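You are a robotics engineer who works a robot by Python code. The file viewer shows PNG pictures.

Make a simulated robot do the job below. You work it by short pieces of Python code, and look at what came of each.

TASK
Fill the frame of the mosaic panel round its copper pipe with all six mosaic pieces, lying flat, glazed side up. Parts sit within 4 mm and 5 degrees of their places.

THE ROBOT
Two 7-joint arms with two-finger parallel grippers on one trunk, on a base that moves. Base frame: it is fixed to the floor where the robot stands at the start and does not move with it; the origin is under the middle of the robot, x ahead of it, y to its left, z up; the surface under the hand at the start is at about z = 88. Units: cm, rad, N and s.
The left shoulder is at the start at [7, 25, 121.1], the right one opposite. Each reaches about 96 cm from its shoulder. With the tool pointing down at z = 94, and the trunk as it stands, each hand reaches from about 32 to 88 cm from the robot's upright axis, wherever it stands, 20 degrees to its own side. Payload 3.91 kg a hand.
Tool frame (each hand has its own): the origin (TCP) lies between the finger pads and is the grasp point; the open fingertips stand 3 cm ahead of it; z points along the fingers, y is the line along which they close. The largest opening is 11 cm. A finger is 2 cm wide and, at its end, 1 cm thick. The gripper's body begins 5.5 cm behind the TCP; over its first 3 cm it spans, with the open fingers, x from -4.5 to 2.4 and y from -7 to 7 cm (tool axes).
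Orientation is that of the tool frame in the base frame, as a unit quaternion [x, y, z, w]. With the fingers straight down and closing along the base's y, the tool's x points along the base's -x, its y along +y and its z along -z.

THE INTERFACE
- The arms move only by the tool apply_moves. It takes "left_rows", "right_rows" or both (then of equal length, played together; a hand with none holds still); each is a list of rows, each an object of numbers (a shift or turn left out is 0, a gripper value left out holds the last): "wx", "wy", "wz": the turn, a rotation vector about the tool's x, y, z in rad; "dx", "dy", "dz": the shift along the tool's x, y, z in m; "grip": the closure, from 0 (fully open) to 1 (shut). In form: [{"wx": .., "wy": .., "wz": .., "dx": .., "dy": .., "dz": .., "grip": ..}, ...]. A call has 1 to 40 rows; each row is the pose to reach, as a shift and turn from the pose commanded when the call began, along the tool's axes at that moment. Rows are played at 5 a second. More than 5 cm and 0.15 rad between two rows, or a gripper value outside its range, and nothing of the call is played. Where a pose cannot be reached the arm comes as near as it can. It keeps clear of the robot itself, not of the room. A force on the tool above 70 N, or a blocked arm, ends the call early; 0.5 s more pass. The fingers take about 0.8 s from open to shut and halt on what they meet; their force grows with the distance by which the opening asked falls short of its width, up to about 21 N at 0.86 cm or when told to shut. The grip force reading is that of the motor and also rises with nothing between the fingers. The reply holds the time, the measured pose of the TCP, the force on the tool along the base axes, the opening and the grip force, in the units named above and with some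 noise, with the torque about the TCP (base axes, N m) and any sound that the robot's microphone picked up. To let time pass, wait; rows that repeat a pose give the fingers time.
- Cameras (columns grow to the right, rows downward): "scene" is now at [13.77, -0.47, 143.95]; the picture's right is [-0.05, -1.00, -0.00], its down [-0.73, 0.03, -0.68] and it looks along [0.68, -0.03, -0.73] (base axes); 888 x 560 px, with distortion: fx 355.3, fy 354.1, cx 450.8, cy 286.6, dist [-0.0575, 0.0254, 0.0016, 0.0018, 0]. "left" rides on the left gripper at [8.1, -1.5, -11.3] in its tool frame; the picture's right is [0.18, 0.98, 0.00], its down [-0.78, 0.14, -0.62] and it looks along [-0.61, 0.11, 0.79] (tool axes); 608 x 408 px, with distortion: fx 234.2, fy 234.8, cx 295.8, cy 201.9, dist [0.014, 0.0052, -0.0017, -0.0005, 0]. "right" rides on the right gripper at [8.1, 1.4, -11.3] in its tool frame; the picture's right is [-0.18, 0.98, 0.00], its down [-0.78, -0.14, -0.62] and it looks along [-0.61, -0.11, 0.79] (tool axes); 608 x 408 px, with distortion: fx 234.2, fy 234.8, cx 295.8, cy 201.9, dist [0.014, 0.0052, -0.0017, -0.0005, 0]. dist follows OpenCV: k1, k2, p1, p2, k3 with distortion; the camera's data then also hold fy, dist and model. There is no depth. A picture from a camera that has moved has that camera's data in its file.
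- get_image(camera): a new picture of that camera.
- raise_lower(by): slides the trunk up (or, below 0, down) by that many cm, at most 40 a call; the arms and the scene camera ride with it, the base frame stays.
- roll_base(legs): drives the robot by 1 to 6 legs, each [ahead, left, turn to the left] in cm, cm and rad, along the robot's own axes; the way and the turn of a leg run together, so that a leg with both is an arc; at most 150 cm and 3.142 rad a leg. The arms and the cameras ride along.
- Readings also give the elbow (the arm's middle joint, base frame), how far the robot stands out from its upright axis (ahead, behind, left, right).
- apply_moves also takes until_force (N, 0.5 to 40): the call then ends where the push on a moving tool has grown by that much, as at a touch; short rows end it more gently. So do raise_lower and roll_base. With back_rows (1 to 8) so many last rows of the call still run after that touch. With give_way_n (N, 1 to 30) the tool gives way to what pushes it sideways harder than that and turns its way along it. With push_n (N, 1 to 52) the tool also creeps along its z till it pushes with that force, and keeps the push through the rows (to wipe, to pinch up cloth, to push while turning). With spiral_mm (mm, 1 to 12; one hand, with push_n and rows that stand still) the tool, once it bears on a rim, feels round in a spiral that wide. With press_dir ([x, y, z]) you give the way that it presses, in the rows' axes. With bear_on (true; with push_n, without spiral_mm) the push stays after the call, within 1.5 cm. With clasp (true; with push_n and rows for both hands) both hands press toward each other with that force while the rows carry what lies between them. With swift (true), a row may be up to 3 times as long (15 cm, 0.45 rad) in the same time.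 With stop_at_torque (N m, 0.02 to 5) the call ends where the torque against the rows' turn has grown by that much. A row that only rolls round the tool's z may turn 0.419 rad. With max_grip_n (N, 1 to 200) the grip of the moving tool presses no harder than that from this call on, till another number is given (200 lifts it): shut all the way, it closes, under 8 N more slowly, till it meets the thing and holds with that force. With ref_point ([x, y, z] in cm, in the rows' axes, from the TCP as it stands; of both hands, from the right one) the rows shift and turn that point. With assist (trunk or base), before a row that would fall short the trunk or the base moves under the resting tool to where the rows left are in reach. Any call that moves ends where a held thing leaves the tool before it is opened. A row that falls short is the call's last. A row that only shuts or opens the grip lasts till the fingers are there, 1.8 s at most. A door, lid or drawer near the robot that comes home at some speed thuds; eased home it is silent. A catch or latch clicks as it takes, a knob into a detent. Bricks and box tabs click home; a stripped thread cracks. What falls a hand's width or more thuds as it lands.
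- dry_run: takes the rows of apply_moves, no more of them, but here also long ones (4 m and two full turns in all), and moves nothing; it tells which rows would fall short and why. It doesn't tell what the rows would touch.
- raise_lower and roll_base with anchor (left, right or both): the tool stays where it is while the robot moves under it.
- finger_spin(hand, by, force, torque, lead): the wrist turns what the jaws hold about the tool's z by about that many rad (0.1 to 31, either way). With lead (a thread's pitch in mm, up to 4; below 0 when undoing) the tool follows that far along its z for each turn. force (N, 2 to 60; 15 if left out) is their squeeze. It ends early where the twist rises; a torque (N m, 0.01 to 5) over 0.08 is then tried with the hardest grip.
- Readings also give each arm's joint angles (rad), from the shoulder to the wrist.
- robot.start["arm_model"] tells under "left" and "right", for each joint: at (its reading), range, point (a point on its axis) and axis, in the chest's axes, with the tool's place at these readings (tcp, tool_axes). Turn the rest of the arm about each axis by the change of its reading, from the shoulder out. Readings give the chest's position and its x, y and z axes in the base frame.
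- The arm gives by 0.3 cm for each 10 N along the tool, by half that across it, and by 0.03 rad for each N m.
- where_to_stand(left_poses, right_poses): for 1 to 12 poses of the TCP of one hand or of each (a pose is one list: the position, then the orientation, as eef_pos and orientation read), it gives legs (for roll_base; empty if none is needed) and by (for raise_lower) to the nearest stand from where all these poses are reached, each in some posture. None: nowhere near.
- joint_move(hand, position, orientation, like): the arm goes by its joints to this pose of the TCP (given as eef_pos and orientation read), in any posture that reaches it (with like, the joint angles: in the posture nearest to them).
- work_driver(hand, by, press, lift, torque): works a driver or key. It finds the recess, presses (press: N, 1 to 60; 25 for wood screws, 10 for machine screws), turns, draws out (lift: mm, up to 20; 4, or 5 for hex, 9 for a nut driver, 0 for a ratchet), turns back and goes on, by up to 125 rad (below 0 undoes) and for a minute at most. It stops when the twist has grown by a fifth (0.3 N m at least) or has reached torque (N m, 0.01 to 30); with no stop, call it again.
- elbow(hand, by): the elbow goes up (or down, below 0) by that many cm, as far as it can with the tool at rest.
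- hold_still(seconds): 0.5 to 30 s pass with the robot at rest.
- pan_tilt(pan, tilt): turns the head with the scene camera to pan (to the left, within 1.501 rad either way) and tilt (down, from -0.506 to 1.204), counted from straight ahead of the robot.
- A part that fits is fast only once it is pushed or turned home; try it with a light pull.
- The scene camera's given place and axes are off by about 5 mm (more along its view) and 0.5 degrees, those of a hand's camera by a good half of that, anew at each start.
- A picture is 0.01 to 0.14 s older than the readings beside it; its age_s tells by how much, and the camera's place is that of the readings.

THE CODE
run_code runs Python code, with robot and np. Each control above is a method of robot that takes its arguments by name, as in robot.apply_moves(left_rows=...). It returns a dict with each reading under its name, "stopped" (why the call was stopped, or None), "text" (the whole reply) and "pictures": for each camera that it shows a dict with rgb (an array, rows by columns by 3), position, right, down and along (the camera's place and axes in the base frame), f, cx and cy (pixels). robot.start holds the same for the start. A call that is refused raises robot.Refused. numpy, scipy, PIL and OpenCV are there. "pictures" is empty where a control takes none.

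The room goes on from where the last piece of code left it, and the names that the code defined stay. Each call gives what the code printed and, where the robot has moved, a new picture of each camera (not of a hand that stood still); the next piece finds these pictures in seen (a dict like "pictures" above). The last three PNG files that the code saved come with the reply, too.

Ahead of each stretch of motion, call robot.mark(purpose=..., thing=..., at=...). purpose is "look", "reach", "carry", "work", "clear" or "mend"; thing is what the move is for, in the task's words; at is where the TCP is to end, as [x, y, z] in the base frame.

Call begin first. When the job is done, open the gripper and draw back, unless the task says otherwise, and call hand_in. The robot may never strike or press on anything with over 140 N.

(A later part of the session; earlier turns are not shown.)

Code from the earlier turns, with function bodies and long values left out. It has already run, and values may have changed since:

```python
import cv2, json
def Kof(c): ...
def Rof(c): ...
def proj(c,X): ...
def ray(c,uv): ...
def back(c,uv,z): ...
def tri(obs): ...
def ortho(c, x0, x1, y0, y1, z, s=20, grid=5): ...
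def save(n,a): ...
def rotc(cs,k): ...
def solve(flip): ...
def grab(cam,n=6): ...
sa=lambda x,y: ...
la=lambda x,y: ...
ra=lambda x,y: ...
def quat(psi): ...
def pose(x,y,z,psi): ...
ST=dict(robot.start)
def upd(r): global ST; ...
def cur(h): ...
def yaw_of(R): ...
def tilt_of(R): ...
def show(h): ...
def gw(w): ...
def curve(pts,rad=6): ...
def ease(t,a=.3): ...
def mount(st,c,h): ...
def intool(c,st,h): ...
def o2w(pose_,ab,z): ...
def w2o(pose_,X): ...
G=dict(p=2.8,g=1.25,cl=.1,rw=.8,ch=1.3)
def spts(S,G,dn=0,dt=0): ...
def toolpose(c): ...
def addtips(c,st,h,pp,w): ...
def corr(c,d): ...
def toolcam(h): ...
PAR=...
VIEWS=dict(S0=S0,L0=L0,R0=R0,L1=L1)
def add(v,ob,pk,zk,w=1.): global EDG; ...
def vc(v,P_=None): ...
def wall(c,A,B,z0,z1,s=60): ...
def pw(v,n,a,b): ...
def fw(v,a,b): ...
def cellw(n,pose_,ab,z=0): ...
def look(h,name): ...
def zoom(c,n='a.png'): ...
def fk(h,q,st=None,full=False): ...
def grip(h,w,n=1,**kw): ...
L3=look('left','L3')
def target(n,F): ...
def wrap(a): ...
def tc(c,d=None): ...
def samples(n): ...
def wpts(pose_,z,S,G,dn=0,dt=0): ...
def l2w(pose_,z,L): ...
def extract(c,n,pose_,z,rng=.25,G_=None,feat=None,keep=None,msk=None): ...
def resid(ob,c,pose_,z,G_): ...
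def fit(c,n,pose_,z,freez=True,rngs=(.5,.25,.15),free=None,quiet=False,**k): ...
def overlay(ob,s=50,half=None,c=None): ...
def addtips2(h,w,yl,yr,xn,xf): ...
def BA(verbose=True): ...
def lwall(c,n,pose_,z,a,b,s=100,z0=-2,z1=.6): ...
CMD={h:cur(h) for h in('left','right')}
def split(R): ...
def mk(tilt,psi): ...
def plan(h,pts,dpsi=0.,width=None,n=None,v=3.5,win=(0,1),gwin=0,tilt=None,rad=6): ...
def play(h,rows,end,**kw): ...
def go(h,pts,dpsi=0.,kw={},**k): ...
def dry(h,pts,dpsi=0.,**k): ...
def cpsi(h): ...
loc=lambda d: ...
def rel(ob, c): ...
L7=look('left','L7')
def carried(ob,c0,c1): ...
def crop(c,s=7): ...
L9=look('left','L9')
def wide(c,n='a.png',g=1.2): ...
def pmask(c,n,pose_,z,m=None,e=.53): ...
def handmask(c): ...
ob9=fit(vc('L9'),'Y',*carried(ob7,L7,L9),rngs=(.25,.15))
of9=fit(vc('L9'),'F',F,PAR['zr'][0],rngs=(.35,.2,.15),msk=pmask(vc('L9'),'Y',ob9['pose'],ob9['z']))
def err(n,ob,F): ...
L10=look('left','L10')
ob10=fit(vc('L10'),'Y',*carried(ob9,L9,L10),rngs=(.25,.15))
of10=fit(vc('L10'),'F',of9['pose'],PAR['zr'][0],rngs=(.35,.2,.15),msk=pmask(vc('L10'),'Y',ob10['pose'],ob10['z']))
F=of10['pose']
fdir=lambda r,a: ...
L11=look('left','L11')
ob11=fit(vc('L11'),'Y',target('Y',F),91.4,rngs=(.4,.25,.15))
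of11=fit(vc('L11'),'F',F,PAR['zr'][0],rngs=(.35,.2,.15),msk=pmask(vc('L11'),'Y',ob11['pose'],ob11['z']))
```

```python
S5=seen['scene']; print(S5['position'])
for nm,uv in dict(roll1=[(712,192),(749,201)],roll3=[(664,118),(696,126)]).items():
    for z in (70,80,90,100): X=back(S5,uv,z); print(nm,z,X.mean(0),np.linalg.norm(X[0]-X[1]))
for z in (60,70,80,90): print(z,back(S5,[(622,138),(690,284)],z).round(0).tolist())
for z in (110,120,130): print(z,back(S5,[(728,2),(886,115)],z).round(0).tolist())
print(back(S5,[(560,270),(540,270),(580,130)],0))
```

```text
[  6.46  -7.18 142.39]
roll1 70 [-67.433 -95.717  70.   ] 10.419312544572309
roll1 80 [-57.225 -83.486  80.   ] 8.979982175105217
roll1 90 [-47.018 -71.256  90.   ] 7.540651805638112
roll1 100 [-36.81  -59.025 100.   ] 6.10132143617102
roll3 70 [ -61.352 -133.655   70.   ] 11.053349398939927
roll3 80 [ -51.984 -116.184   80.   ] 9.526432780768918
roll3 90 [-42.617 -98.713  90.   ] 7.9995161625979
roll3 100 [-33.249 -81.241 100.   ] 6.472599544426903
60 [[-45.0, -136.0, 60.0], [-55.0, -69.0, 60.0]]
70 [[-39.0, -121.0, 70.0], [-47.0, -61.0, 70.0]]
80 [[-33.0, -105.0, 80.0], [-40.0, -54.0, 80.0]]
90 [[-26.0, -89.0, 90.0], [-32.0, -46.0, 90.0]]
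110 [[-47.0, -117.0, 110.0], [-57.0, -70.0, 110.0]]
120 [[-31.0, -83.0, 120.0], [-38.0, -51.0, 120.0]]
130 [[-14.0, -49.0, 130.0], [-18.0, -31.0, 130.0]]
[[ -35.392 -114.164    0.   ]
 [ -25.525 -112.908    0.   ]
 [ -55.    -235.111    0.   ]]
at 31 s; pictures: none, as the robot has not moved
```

```python
robot.mark(purpose='reach',thing='white mosaic piece',at=[76,-14.5,92.3])
upd(robot.roll_base(legs=[[8.0,-24.9,-0.3]])); print(ST['text'])
upd(robot.pan_tilt(pan=0.65,tilt=0.85))
CMD={h:cur(h) for h in('left','right')}
S6=grab('scene');VIEWS['S6']=S6
L12=look('left','L12')
save('a.png',ortho(vc('S6'),40,95,-50,40,90.2,14))
```

```text
t: 33.2
left_eef_pos: [81.81, -26.18, 101.22]
left_orientation: [0.111, 0.994, 0.001, 0.001]
left_contact_force: [0.5, -0.8, -0.4]
left_ft_torque: [-0.02, -0.01, 0.02]
left_gripper_width: 4.02
left_grasp_force: 0.0
left_joint angles: [1.51, 0.499, -1.463, 1.141, 1.484, -1.618, 0.712]
left_elbow: [57.86, 2.15, 119.04]
right_eef_pos: [37.26, -62.89, 119.38]
right_orientation: [0.148, 0.989, -0.001, -0.001]
right_contact_force: [0.6, 0.6, 0.8]
right_ft_torque: [-0.02, 0.04, 0.01]
right_gripper_width: 11.02
right_grasp_force: 0.0
right_joint angles: [1.573, 0.984, -1.021, 2.182, -1.234, 2.012, -1.869]
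right_elbow: [16.76, -89.27, 121.93]
trunk travel left (down, up): [-64.5, 29.5]
robot x, y, heading: [4.01, -25.64, -0.294]
stands out: [79.8, 29.0, 50.2, 65.2]
chest position: [4.7, -25.5, 121.03]
chest axes: [[0.9558, -0.2939, -0.0035], [0.2939, 0.9558, -0.0015], [0.0038, 0.0005, 1.0]]
head pan, tilt: [-1.45, 1.0]
cam-derived tcp [ 81.979 -26.38  101.423] psi -12.83 [0.03  0.297] mount [  7.945  -1.566 -11.313]
at 36 s; pictures: scene, right, left, a.png
```

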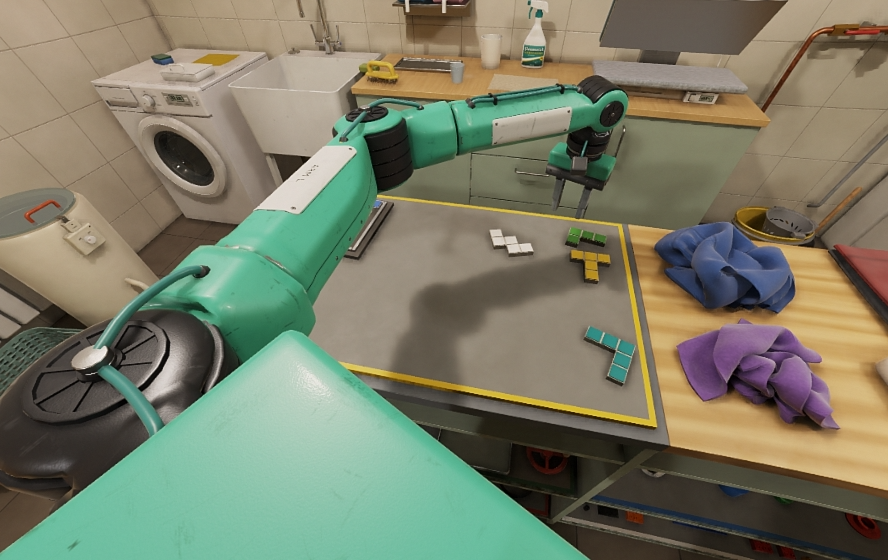

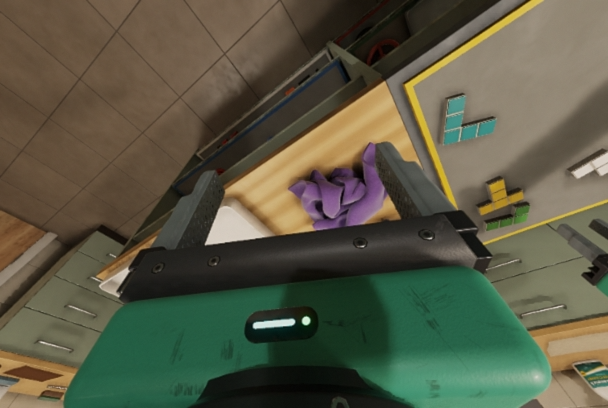

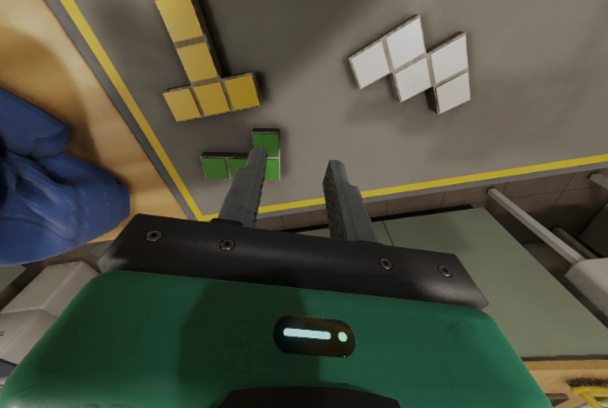

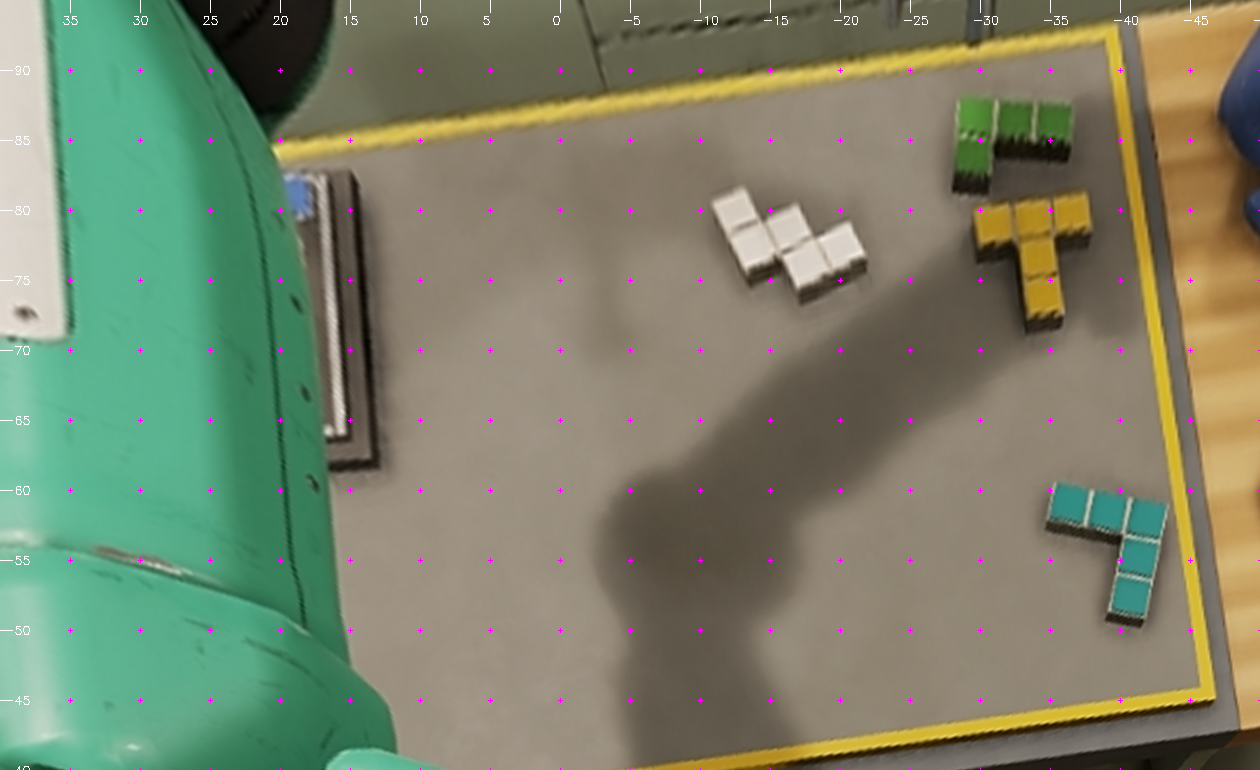

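```python
o12={n:fit(vc('L12'),n,PAR[n+'0'],90.2,rngs=(.5,.25,.15)) for n in 'WTL'}
save('a.png',np.hstack([overlay(o12[n],45) for n in 'WTL']))
save('b.png',cv2.resize(L12['rgb'][5:125,335:485],None,fx=8,fy=8,interpolation=cv2.INTER_CUBIC))
```

```text
left W [ 77.897 -16.135  26.304  90.651  -0.002] 58 mad 0.15
left T [ 77.745 -33.963   8.059  90.374   0.01 ] 56 mad 0.11
left L [ 85.87  -31.719  -4.213  90.422  -0.014] 25 mad 0.09
at 36 s; pictures: a.png, b.png
```

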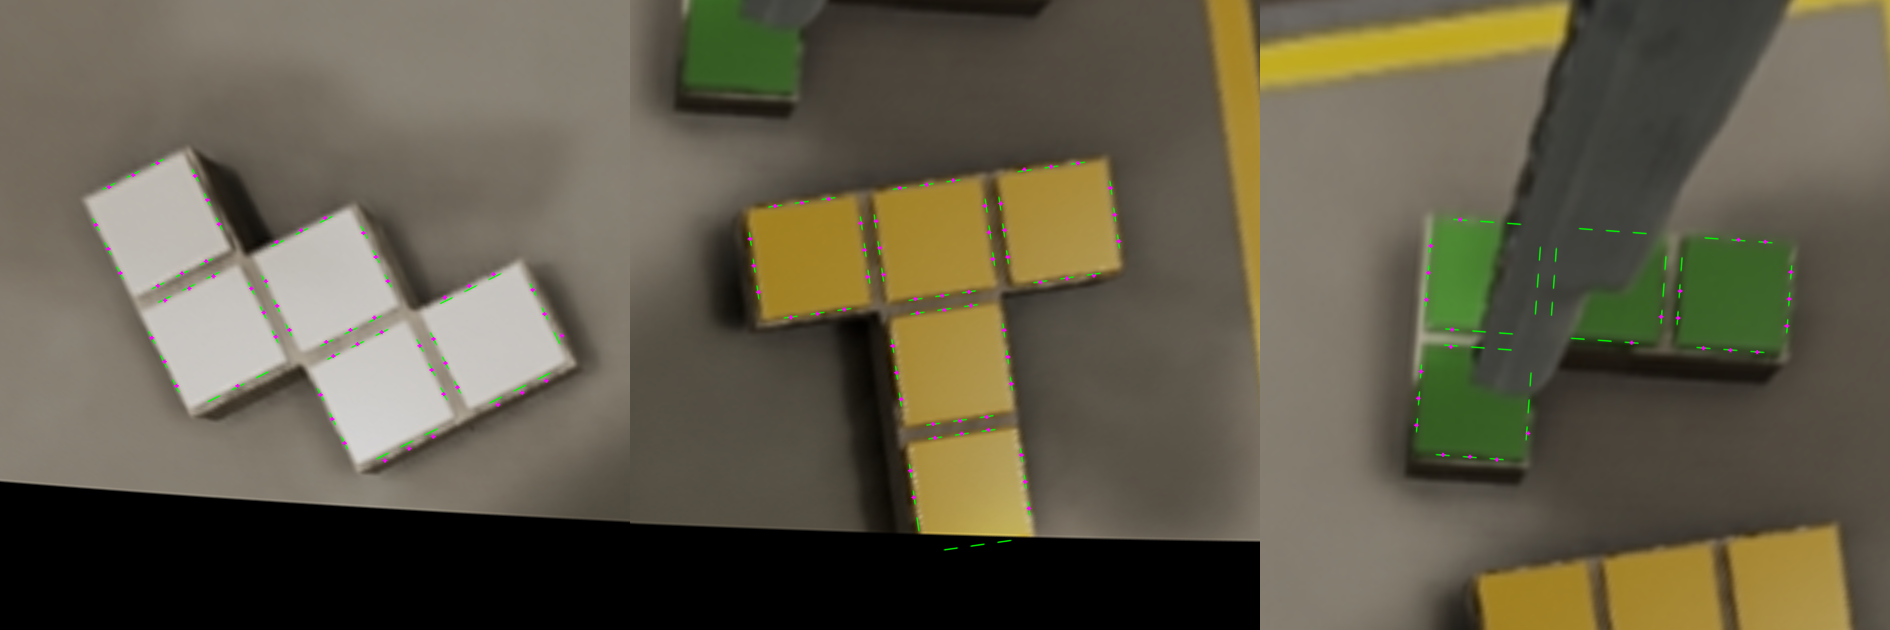

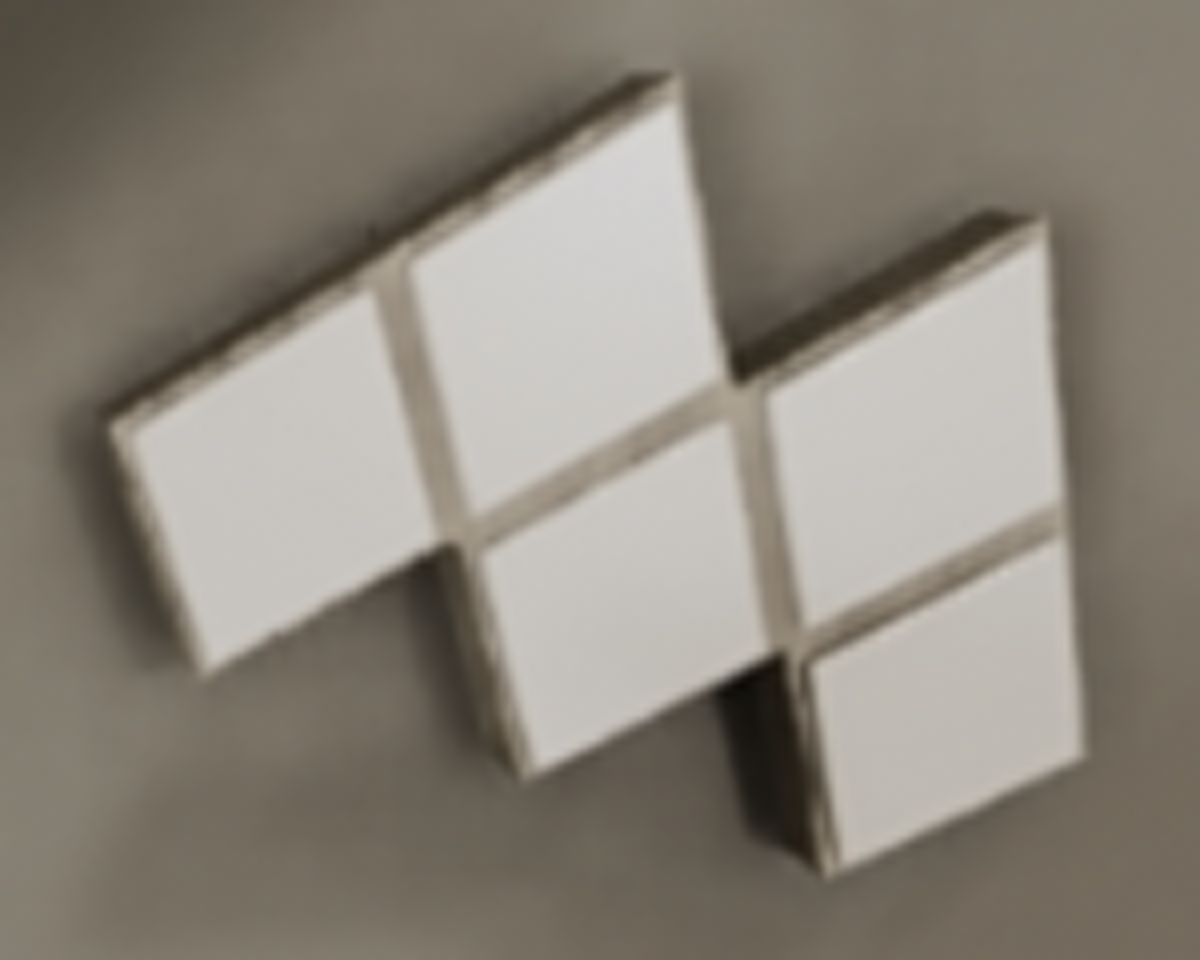

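```python
for n in 'TL': add('L12',o12[n],n+'0','zt',1)
pw_=fit(vc('L12'),'W',o12['W']['pose'],90.35,freez=False)['pose']
g=cellw('W',pw_,(0.02,1.5),94.6); print(g)
a=dict(pts=[g+[0,0,5],g],dpsi=pw_[2]-90-cpsi('left'),width=7.2,tilt=(0,0),v=2.5)
if dry('left',**a):
    robot.mark(purpose='reach',thing='white mosaic piece',at=[g[0],g[1],92.3])
    go('left',**a); L13=look('left','L13'); zoom(L13)
    ob13=fit(vc('L13'),'W',pw_,90.3); rel(ob13,L13); save('b.png',overlay(ob13,60))
```

```text
left W [ 77.975 -15.983  26.686  90.35    0.006] 53 mad 0.19
[ 78.745 -13.151  94.6  ]
10 every row is in reach
left t 38.5 stop None p [ 78.89 -13.16  94.49] psi -63.34 tilt [-0.158 -0.037] F [0.1, 0.8, 0.7] T [-0.02, 0.04, 0.04] w 7.24 gf 0.0 
  q [1.405, 0.812, -1.489, 1.407, 1.464, -1.51, -0.215] elb [53.55, 14.22, 116.12]
  meas-cmd [ 0.145 -0.009 -0.11 ] [-0.037  0.158 -0.029]
cam-derived tcp [ 79.04  -13.185  94.614] psi -63.45 [-0.143 -0.057] mount [  8.068  -1.423 -11.361]
left W [ 77.967 -15.955  26.213  90.371   0.   ] 46 mad 0.12
tcp at cell [0.082 1.581] depth -1.243 normal in tool (deg) [ 0.013 -0.153] dpsi -89.67
at 39 s; pictures: scene, left, a.png, b.png
```

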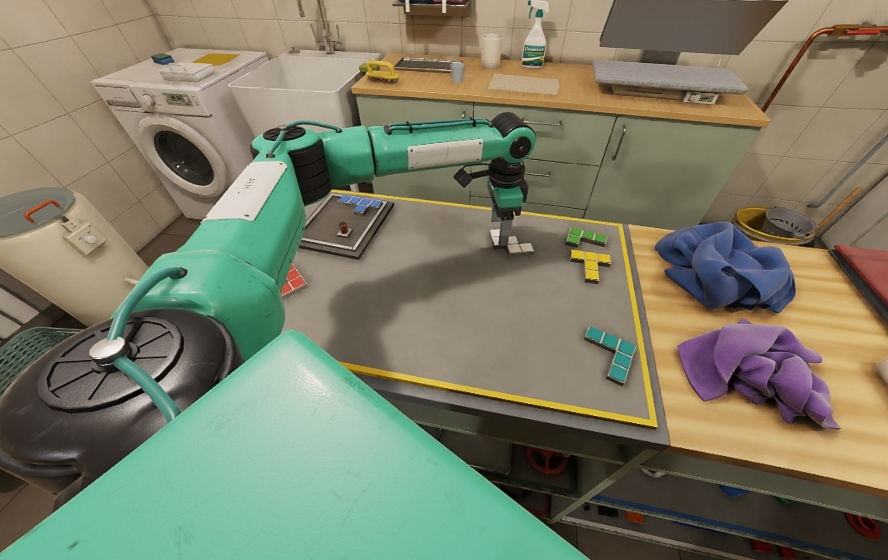

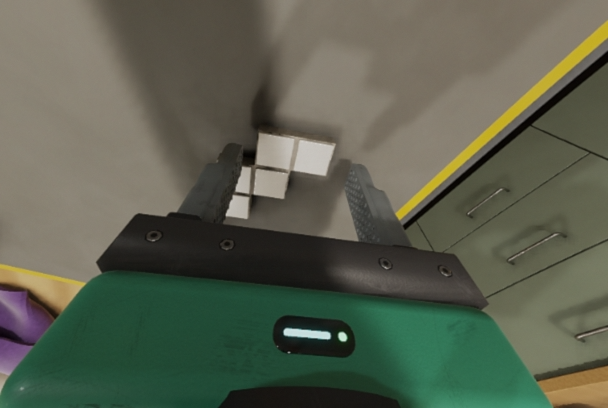

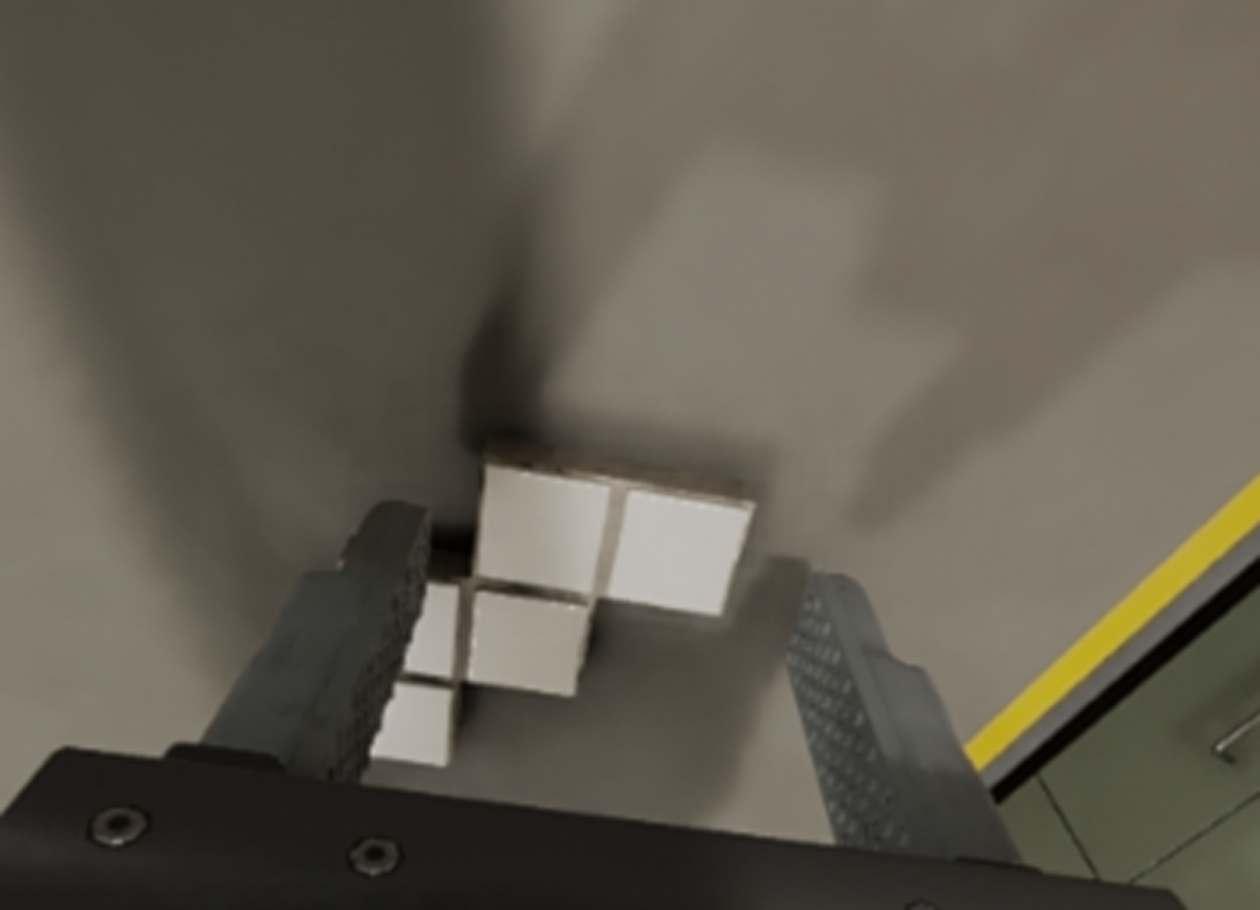

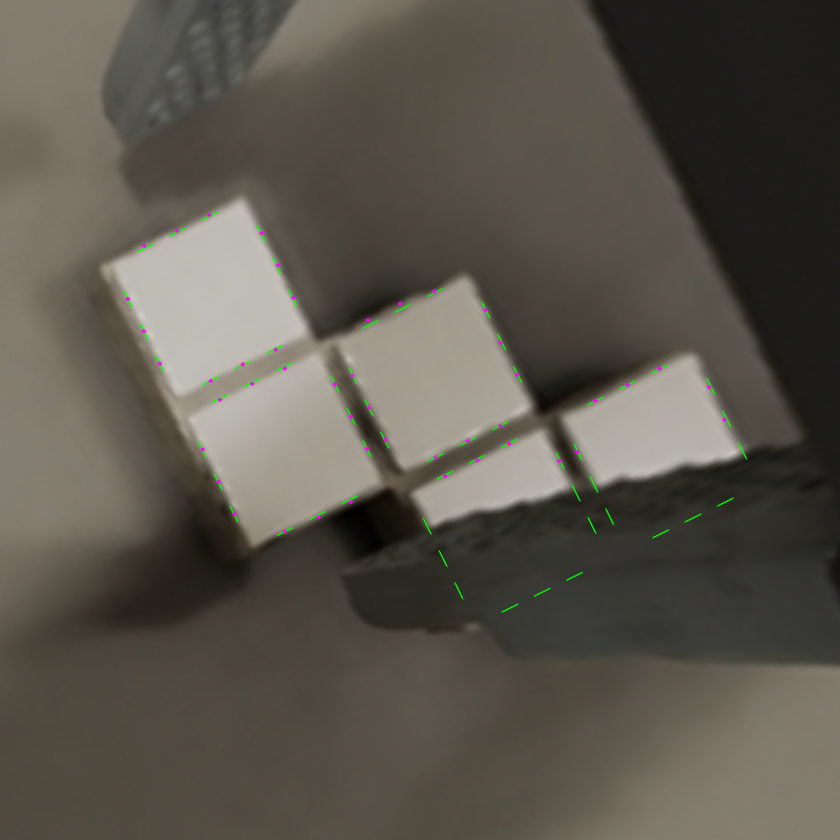

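```python
def descend(n,ob,c,cell,dpsi,depth=.97):
    p,R=toolpose(c); d=cellw(n,ob['pose'],cell,ob['z']+3-depth)-p; q=CMD['left'][0]+d
    print('d',d); go('left',[q+[0,0,1.2],q],wrap(ob['pose'][2]+dpsi-split(R)[1]),n=6,win=(0,.6),kw=dict(until_force=4))
add('L13',ob13,'W0','zt',.7)
descend('W',ob13,L13,(0.0,1.5),-90)
L14=look('left','L14'); ob14=fit(vc('L14'),'W',ob13['pose'],ob13['z']); q=rel(ob14,L14)
if 3-q[2]>.85:
    grip('left',4.2)
    L15=look('left','L15'); ob15=fit(vc('L15'),'W',ob14['pose'],ob14['z']); rel(ob15,L15); save('a.png',np.vstack([crop(L3,6),crop(L15,6)]))
```

```text
d [-0.304  0.106 -2.213]
left t 40.2 stop None p [ 78.59 -13.1   92.36] psi -63.85 tilt [-0.158 -0.037] F [-0.4, 0.1, -0.2] T [-0.01, -0.04, -0.02] w 7.24 gf 0.1 
  q [1.37, 0.813, -1.494, 1.407, 1.447, -1.477, -0.223] elb [53.38, 14.19, 115.14]
  meas-cmd [ 0.148 -0.055 -0.027] [-0.037  0.158 -0.205]
cam-derived tcp [ 78.708 -13.163  92.291] psi -63.76 [-0.279  0.038] mount [  8.015  -1.48  -11.191]
left W [ 77.922 -16.057  26.644  90.357  -0.006] 41 mad 0.15
tcp at cell [0.002 1.515] depth 1.066 normal in tool (deg) [ 0.158 -0.233] dpsi -90.40
left t 40.7 stop None p [ 78.56 -13.19  92.31] psi -63.85 tilt [-0.218 -0.134] F [-0.3, 0.4, 0.1] T [0.0, 0.0, -0.02] w 5.44 gf 21.0 
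  q [1.37, 0.812, -1.494, 1.405, 1.447, -1.478, -0.223] elb [53.49, 14.54, 115.5]
cam-derived tcp [ 78.793 -13.227  92.436] psi -63.89 [-0.224  0.128] mount [  7.968  -1.383 -11.397]
left W [ 78.023 -16.099  26.52   90.44   -0.005] 30 mad 0.10
tcp at cell [0.005 1.504] depth 1.005 normal in tool (deg) [ 0.214 -0.145] dpsi -90.41
at 41 s; pictures: scene, left, a.png
```

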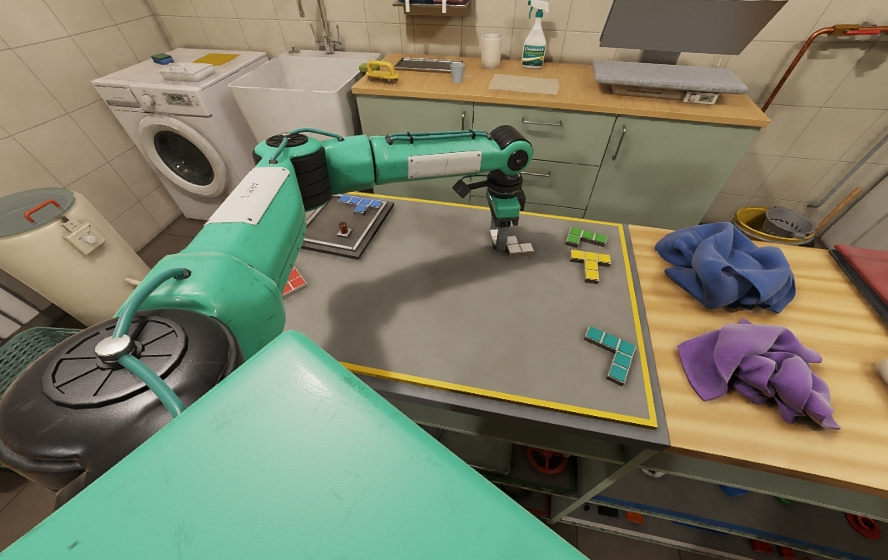

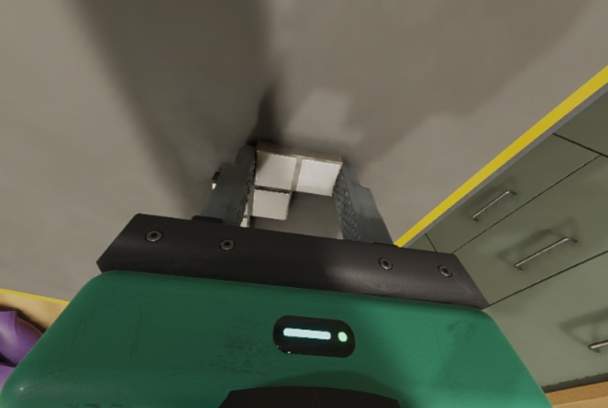

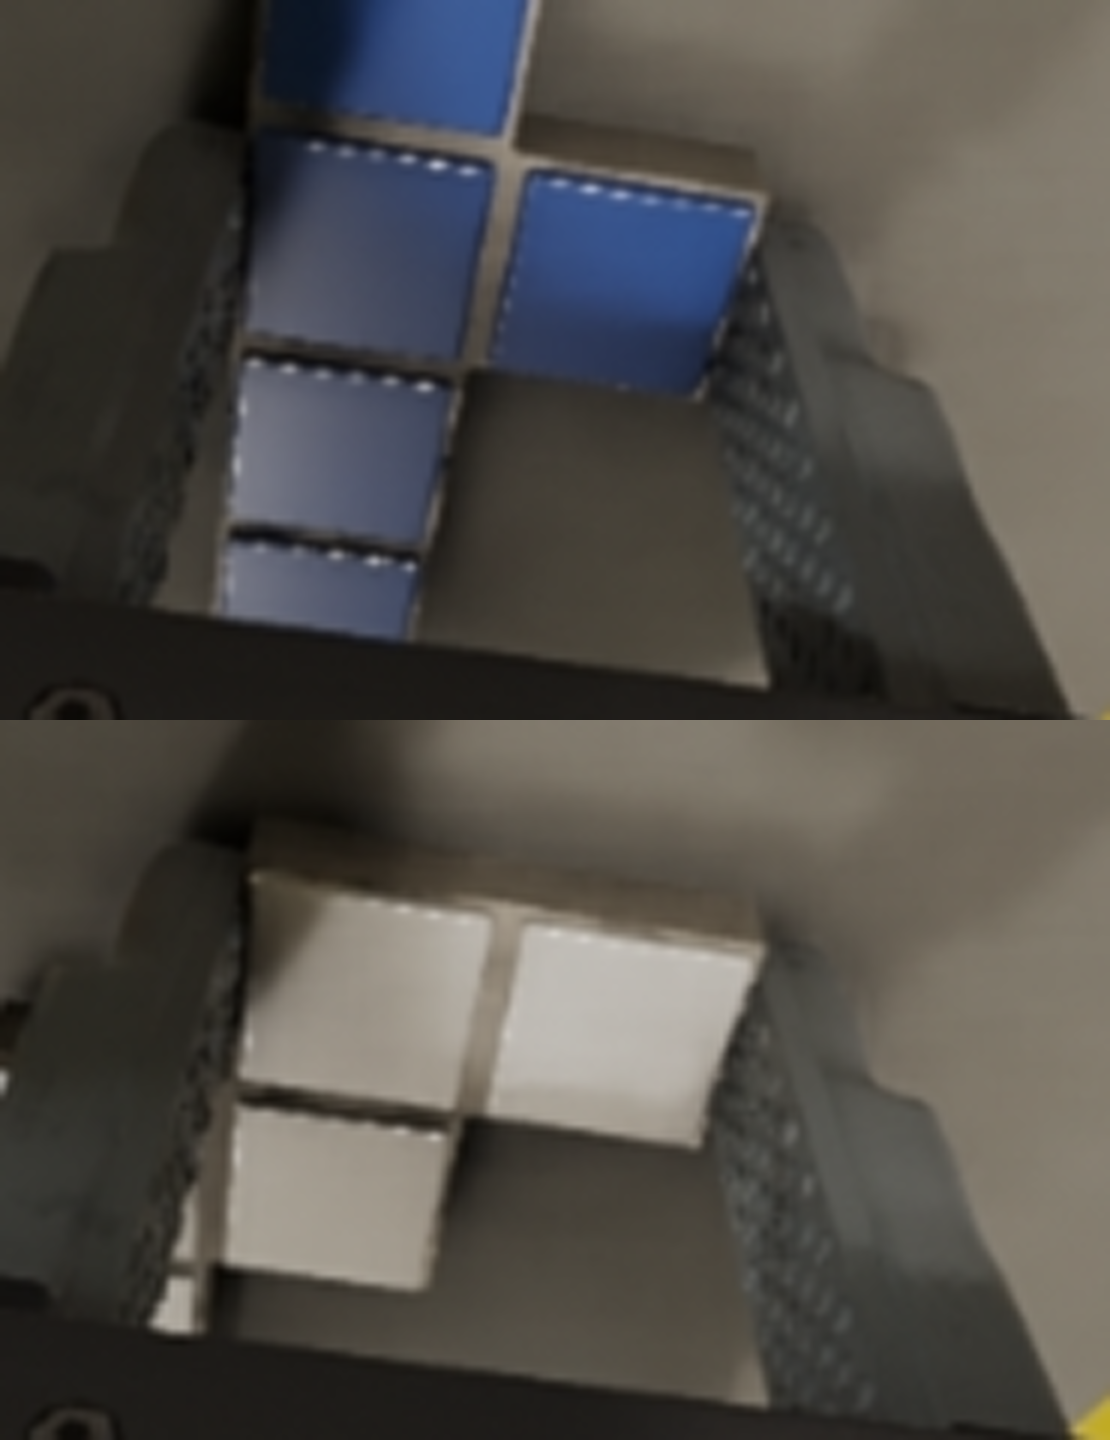

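```python
ims=[np.clip(1.3*ortho(tc(c,PAR['left']),-2.2,2.2,-5,5,-3,120,1).astype(float),0,255).astype(np.uint8) for c in (L3,L15,L7)]
save('a.png',np.vstack(ims))
S7=grab('scene'); save('b.png',cv2.resize(S7['rgb'][205:270,470:550],None,fx=14,fy=14,interpolation=cv2.INTER_CUBIC))
F=PAR['F0']; a=7+G['pm']; b=8.4+G['pm']
save('c.png',np.hstack([fw('S6',(a,-3),(a,0)),fw('R0',(a,-3),(a,0)),fw('S0',(0,-b),(3,-b)),fw('L0',(0,-b),(3,-b)),fw('L2',(a,7),(a,11))]))
```

```text
at 41 s; pictures: a.png, b.png, c.png
```

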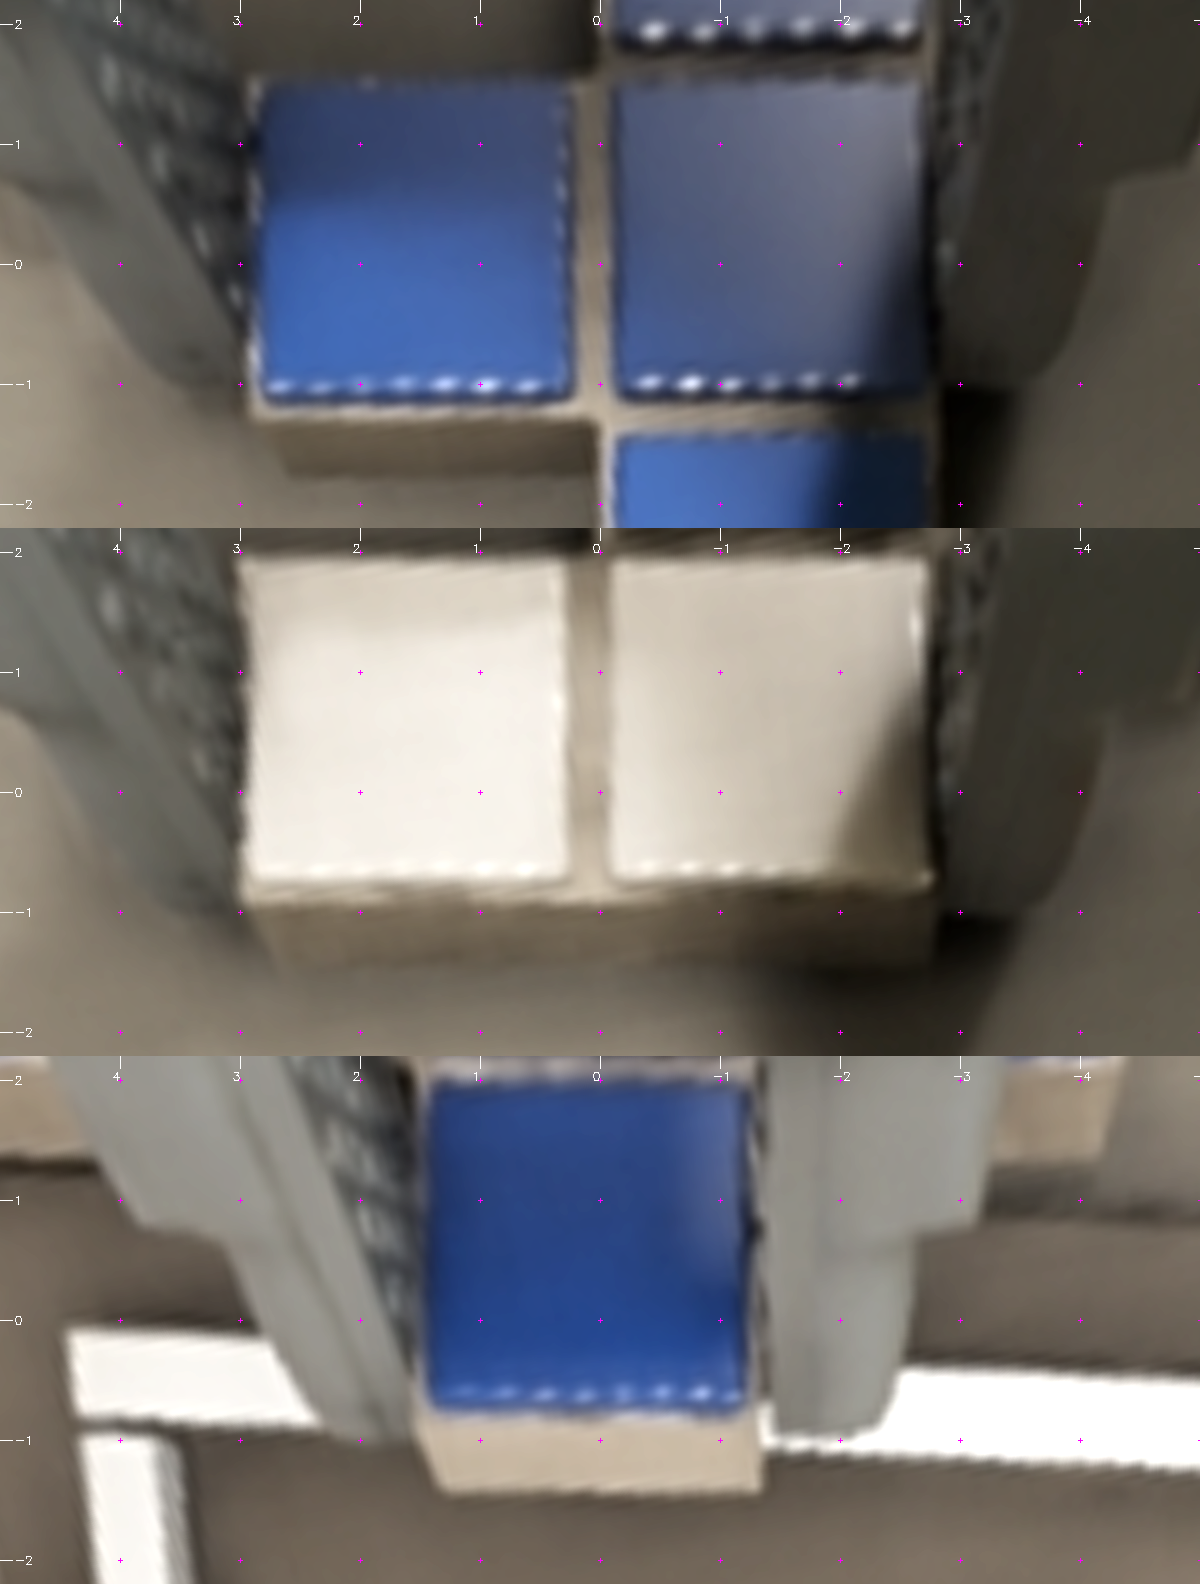

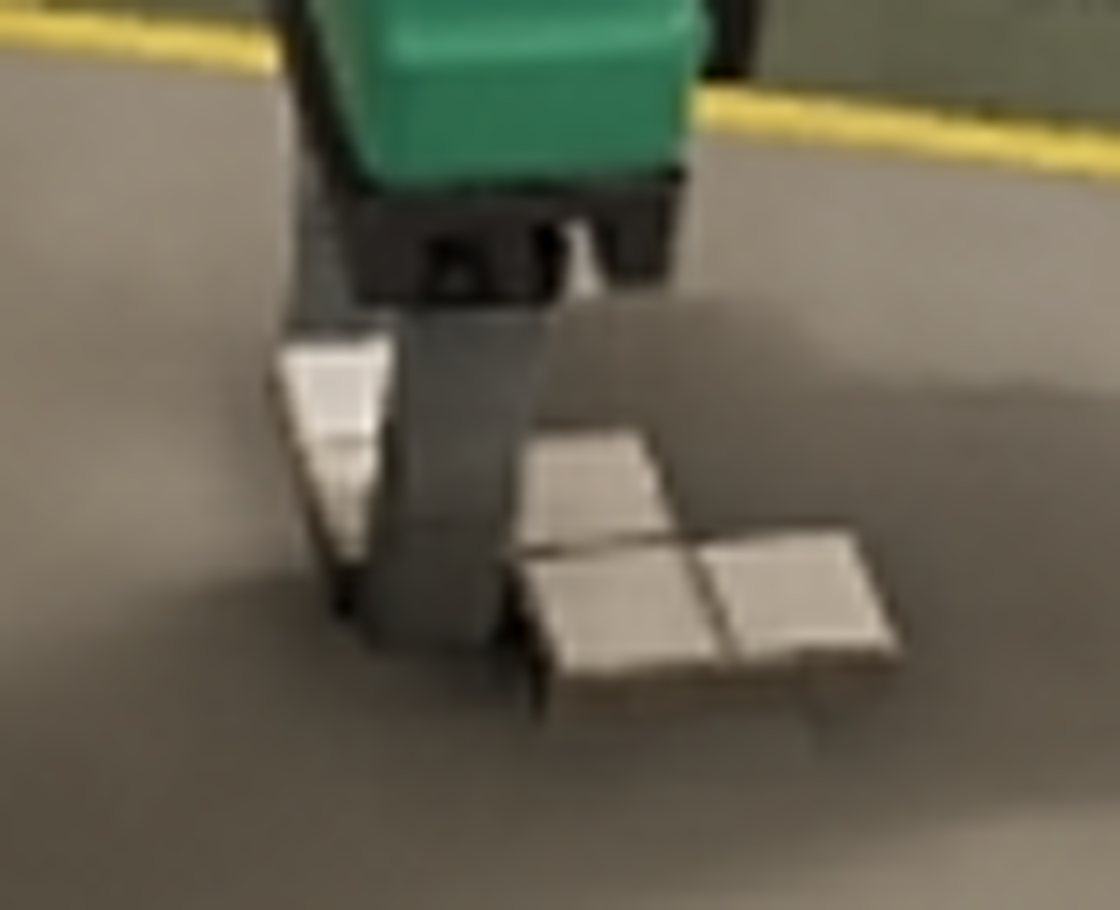

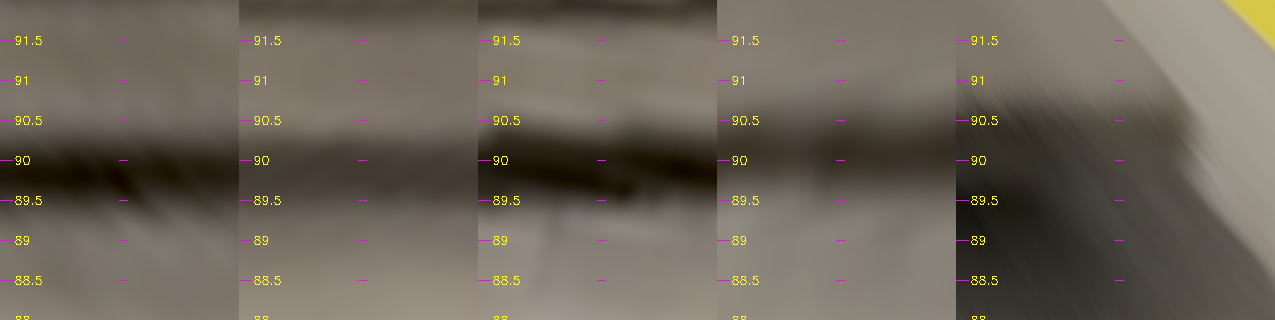

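```python
F=np.array([71.97,23.4,4.37]); T=target('W',F); t=cellw('W',T,(0.0,1.5),95.1)+fdir(.12,0); dp=wrap(T[2]-90-cpsi('left')); print(t,dp)
p0=CMD['left'][0]
a=dict(pts=[p0+[0,0,3.4],t+fdir(1.5,1.2)+[0,0,.8],t],dpsi=dp,win=(.15,.75),v=3,rad=2.5)
if dry('left',**a):
    robot.mark(purpose='carry',thing='white mosaic piece',at=[t[0],t[1],93.4])
    go('left',**a); L16=look('left','L16'); wide(L16); save('c.png',np.vstack([crop(L15,6),crop(L16,6)]))
```

```text
[70.69  21.778 95.1  ] 68.01763503137528
19 every row is in reach
left t 45.4 stop None p [70.88 21.59 95.01] psi 4.36 tilt [-0.115 -0.004] F [-0.4, -0.4, -0.4] T [0.01, 0.02, 0.03] w 5.44 gf 21.1 
  q [1.295, 1.471, -1.438, 1.527, 1.55, -1.426, 0.429] elb [35.5, 32.36, 119.55]
  meas-cmd [ 0.19  -0.188 -0.09 ] [-0.004  0.115 -0.013]
cam-derived tcp [71.033 21.82  95.117] psi 4.37 [-0.127 -0.13 ] mount [  7.976  -1.319 -11.354]
at 45 s; pictures: scene, left, a.png, c.png
```

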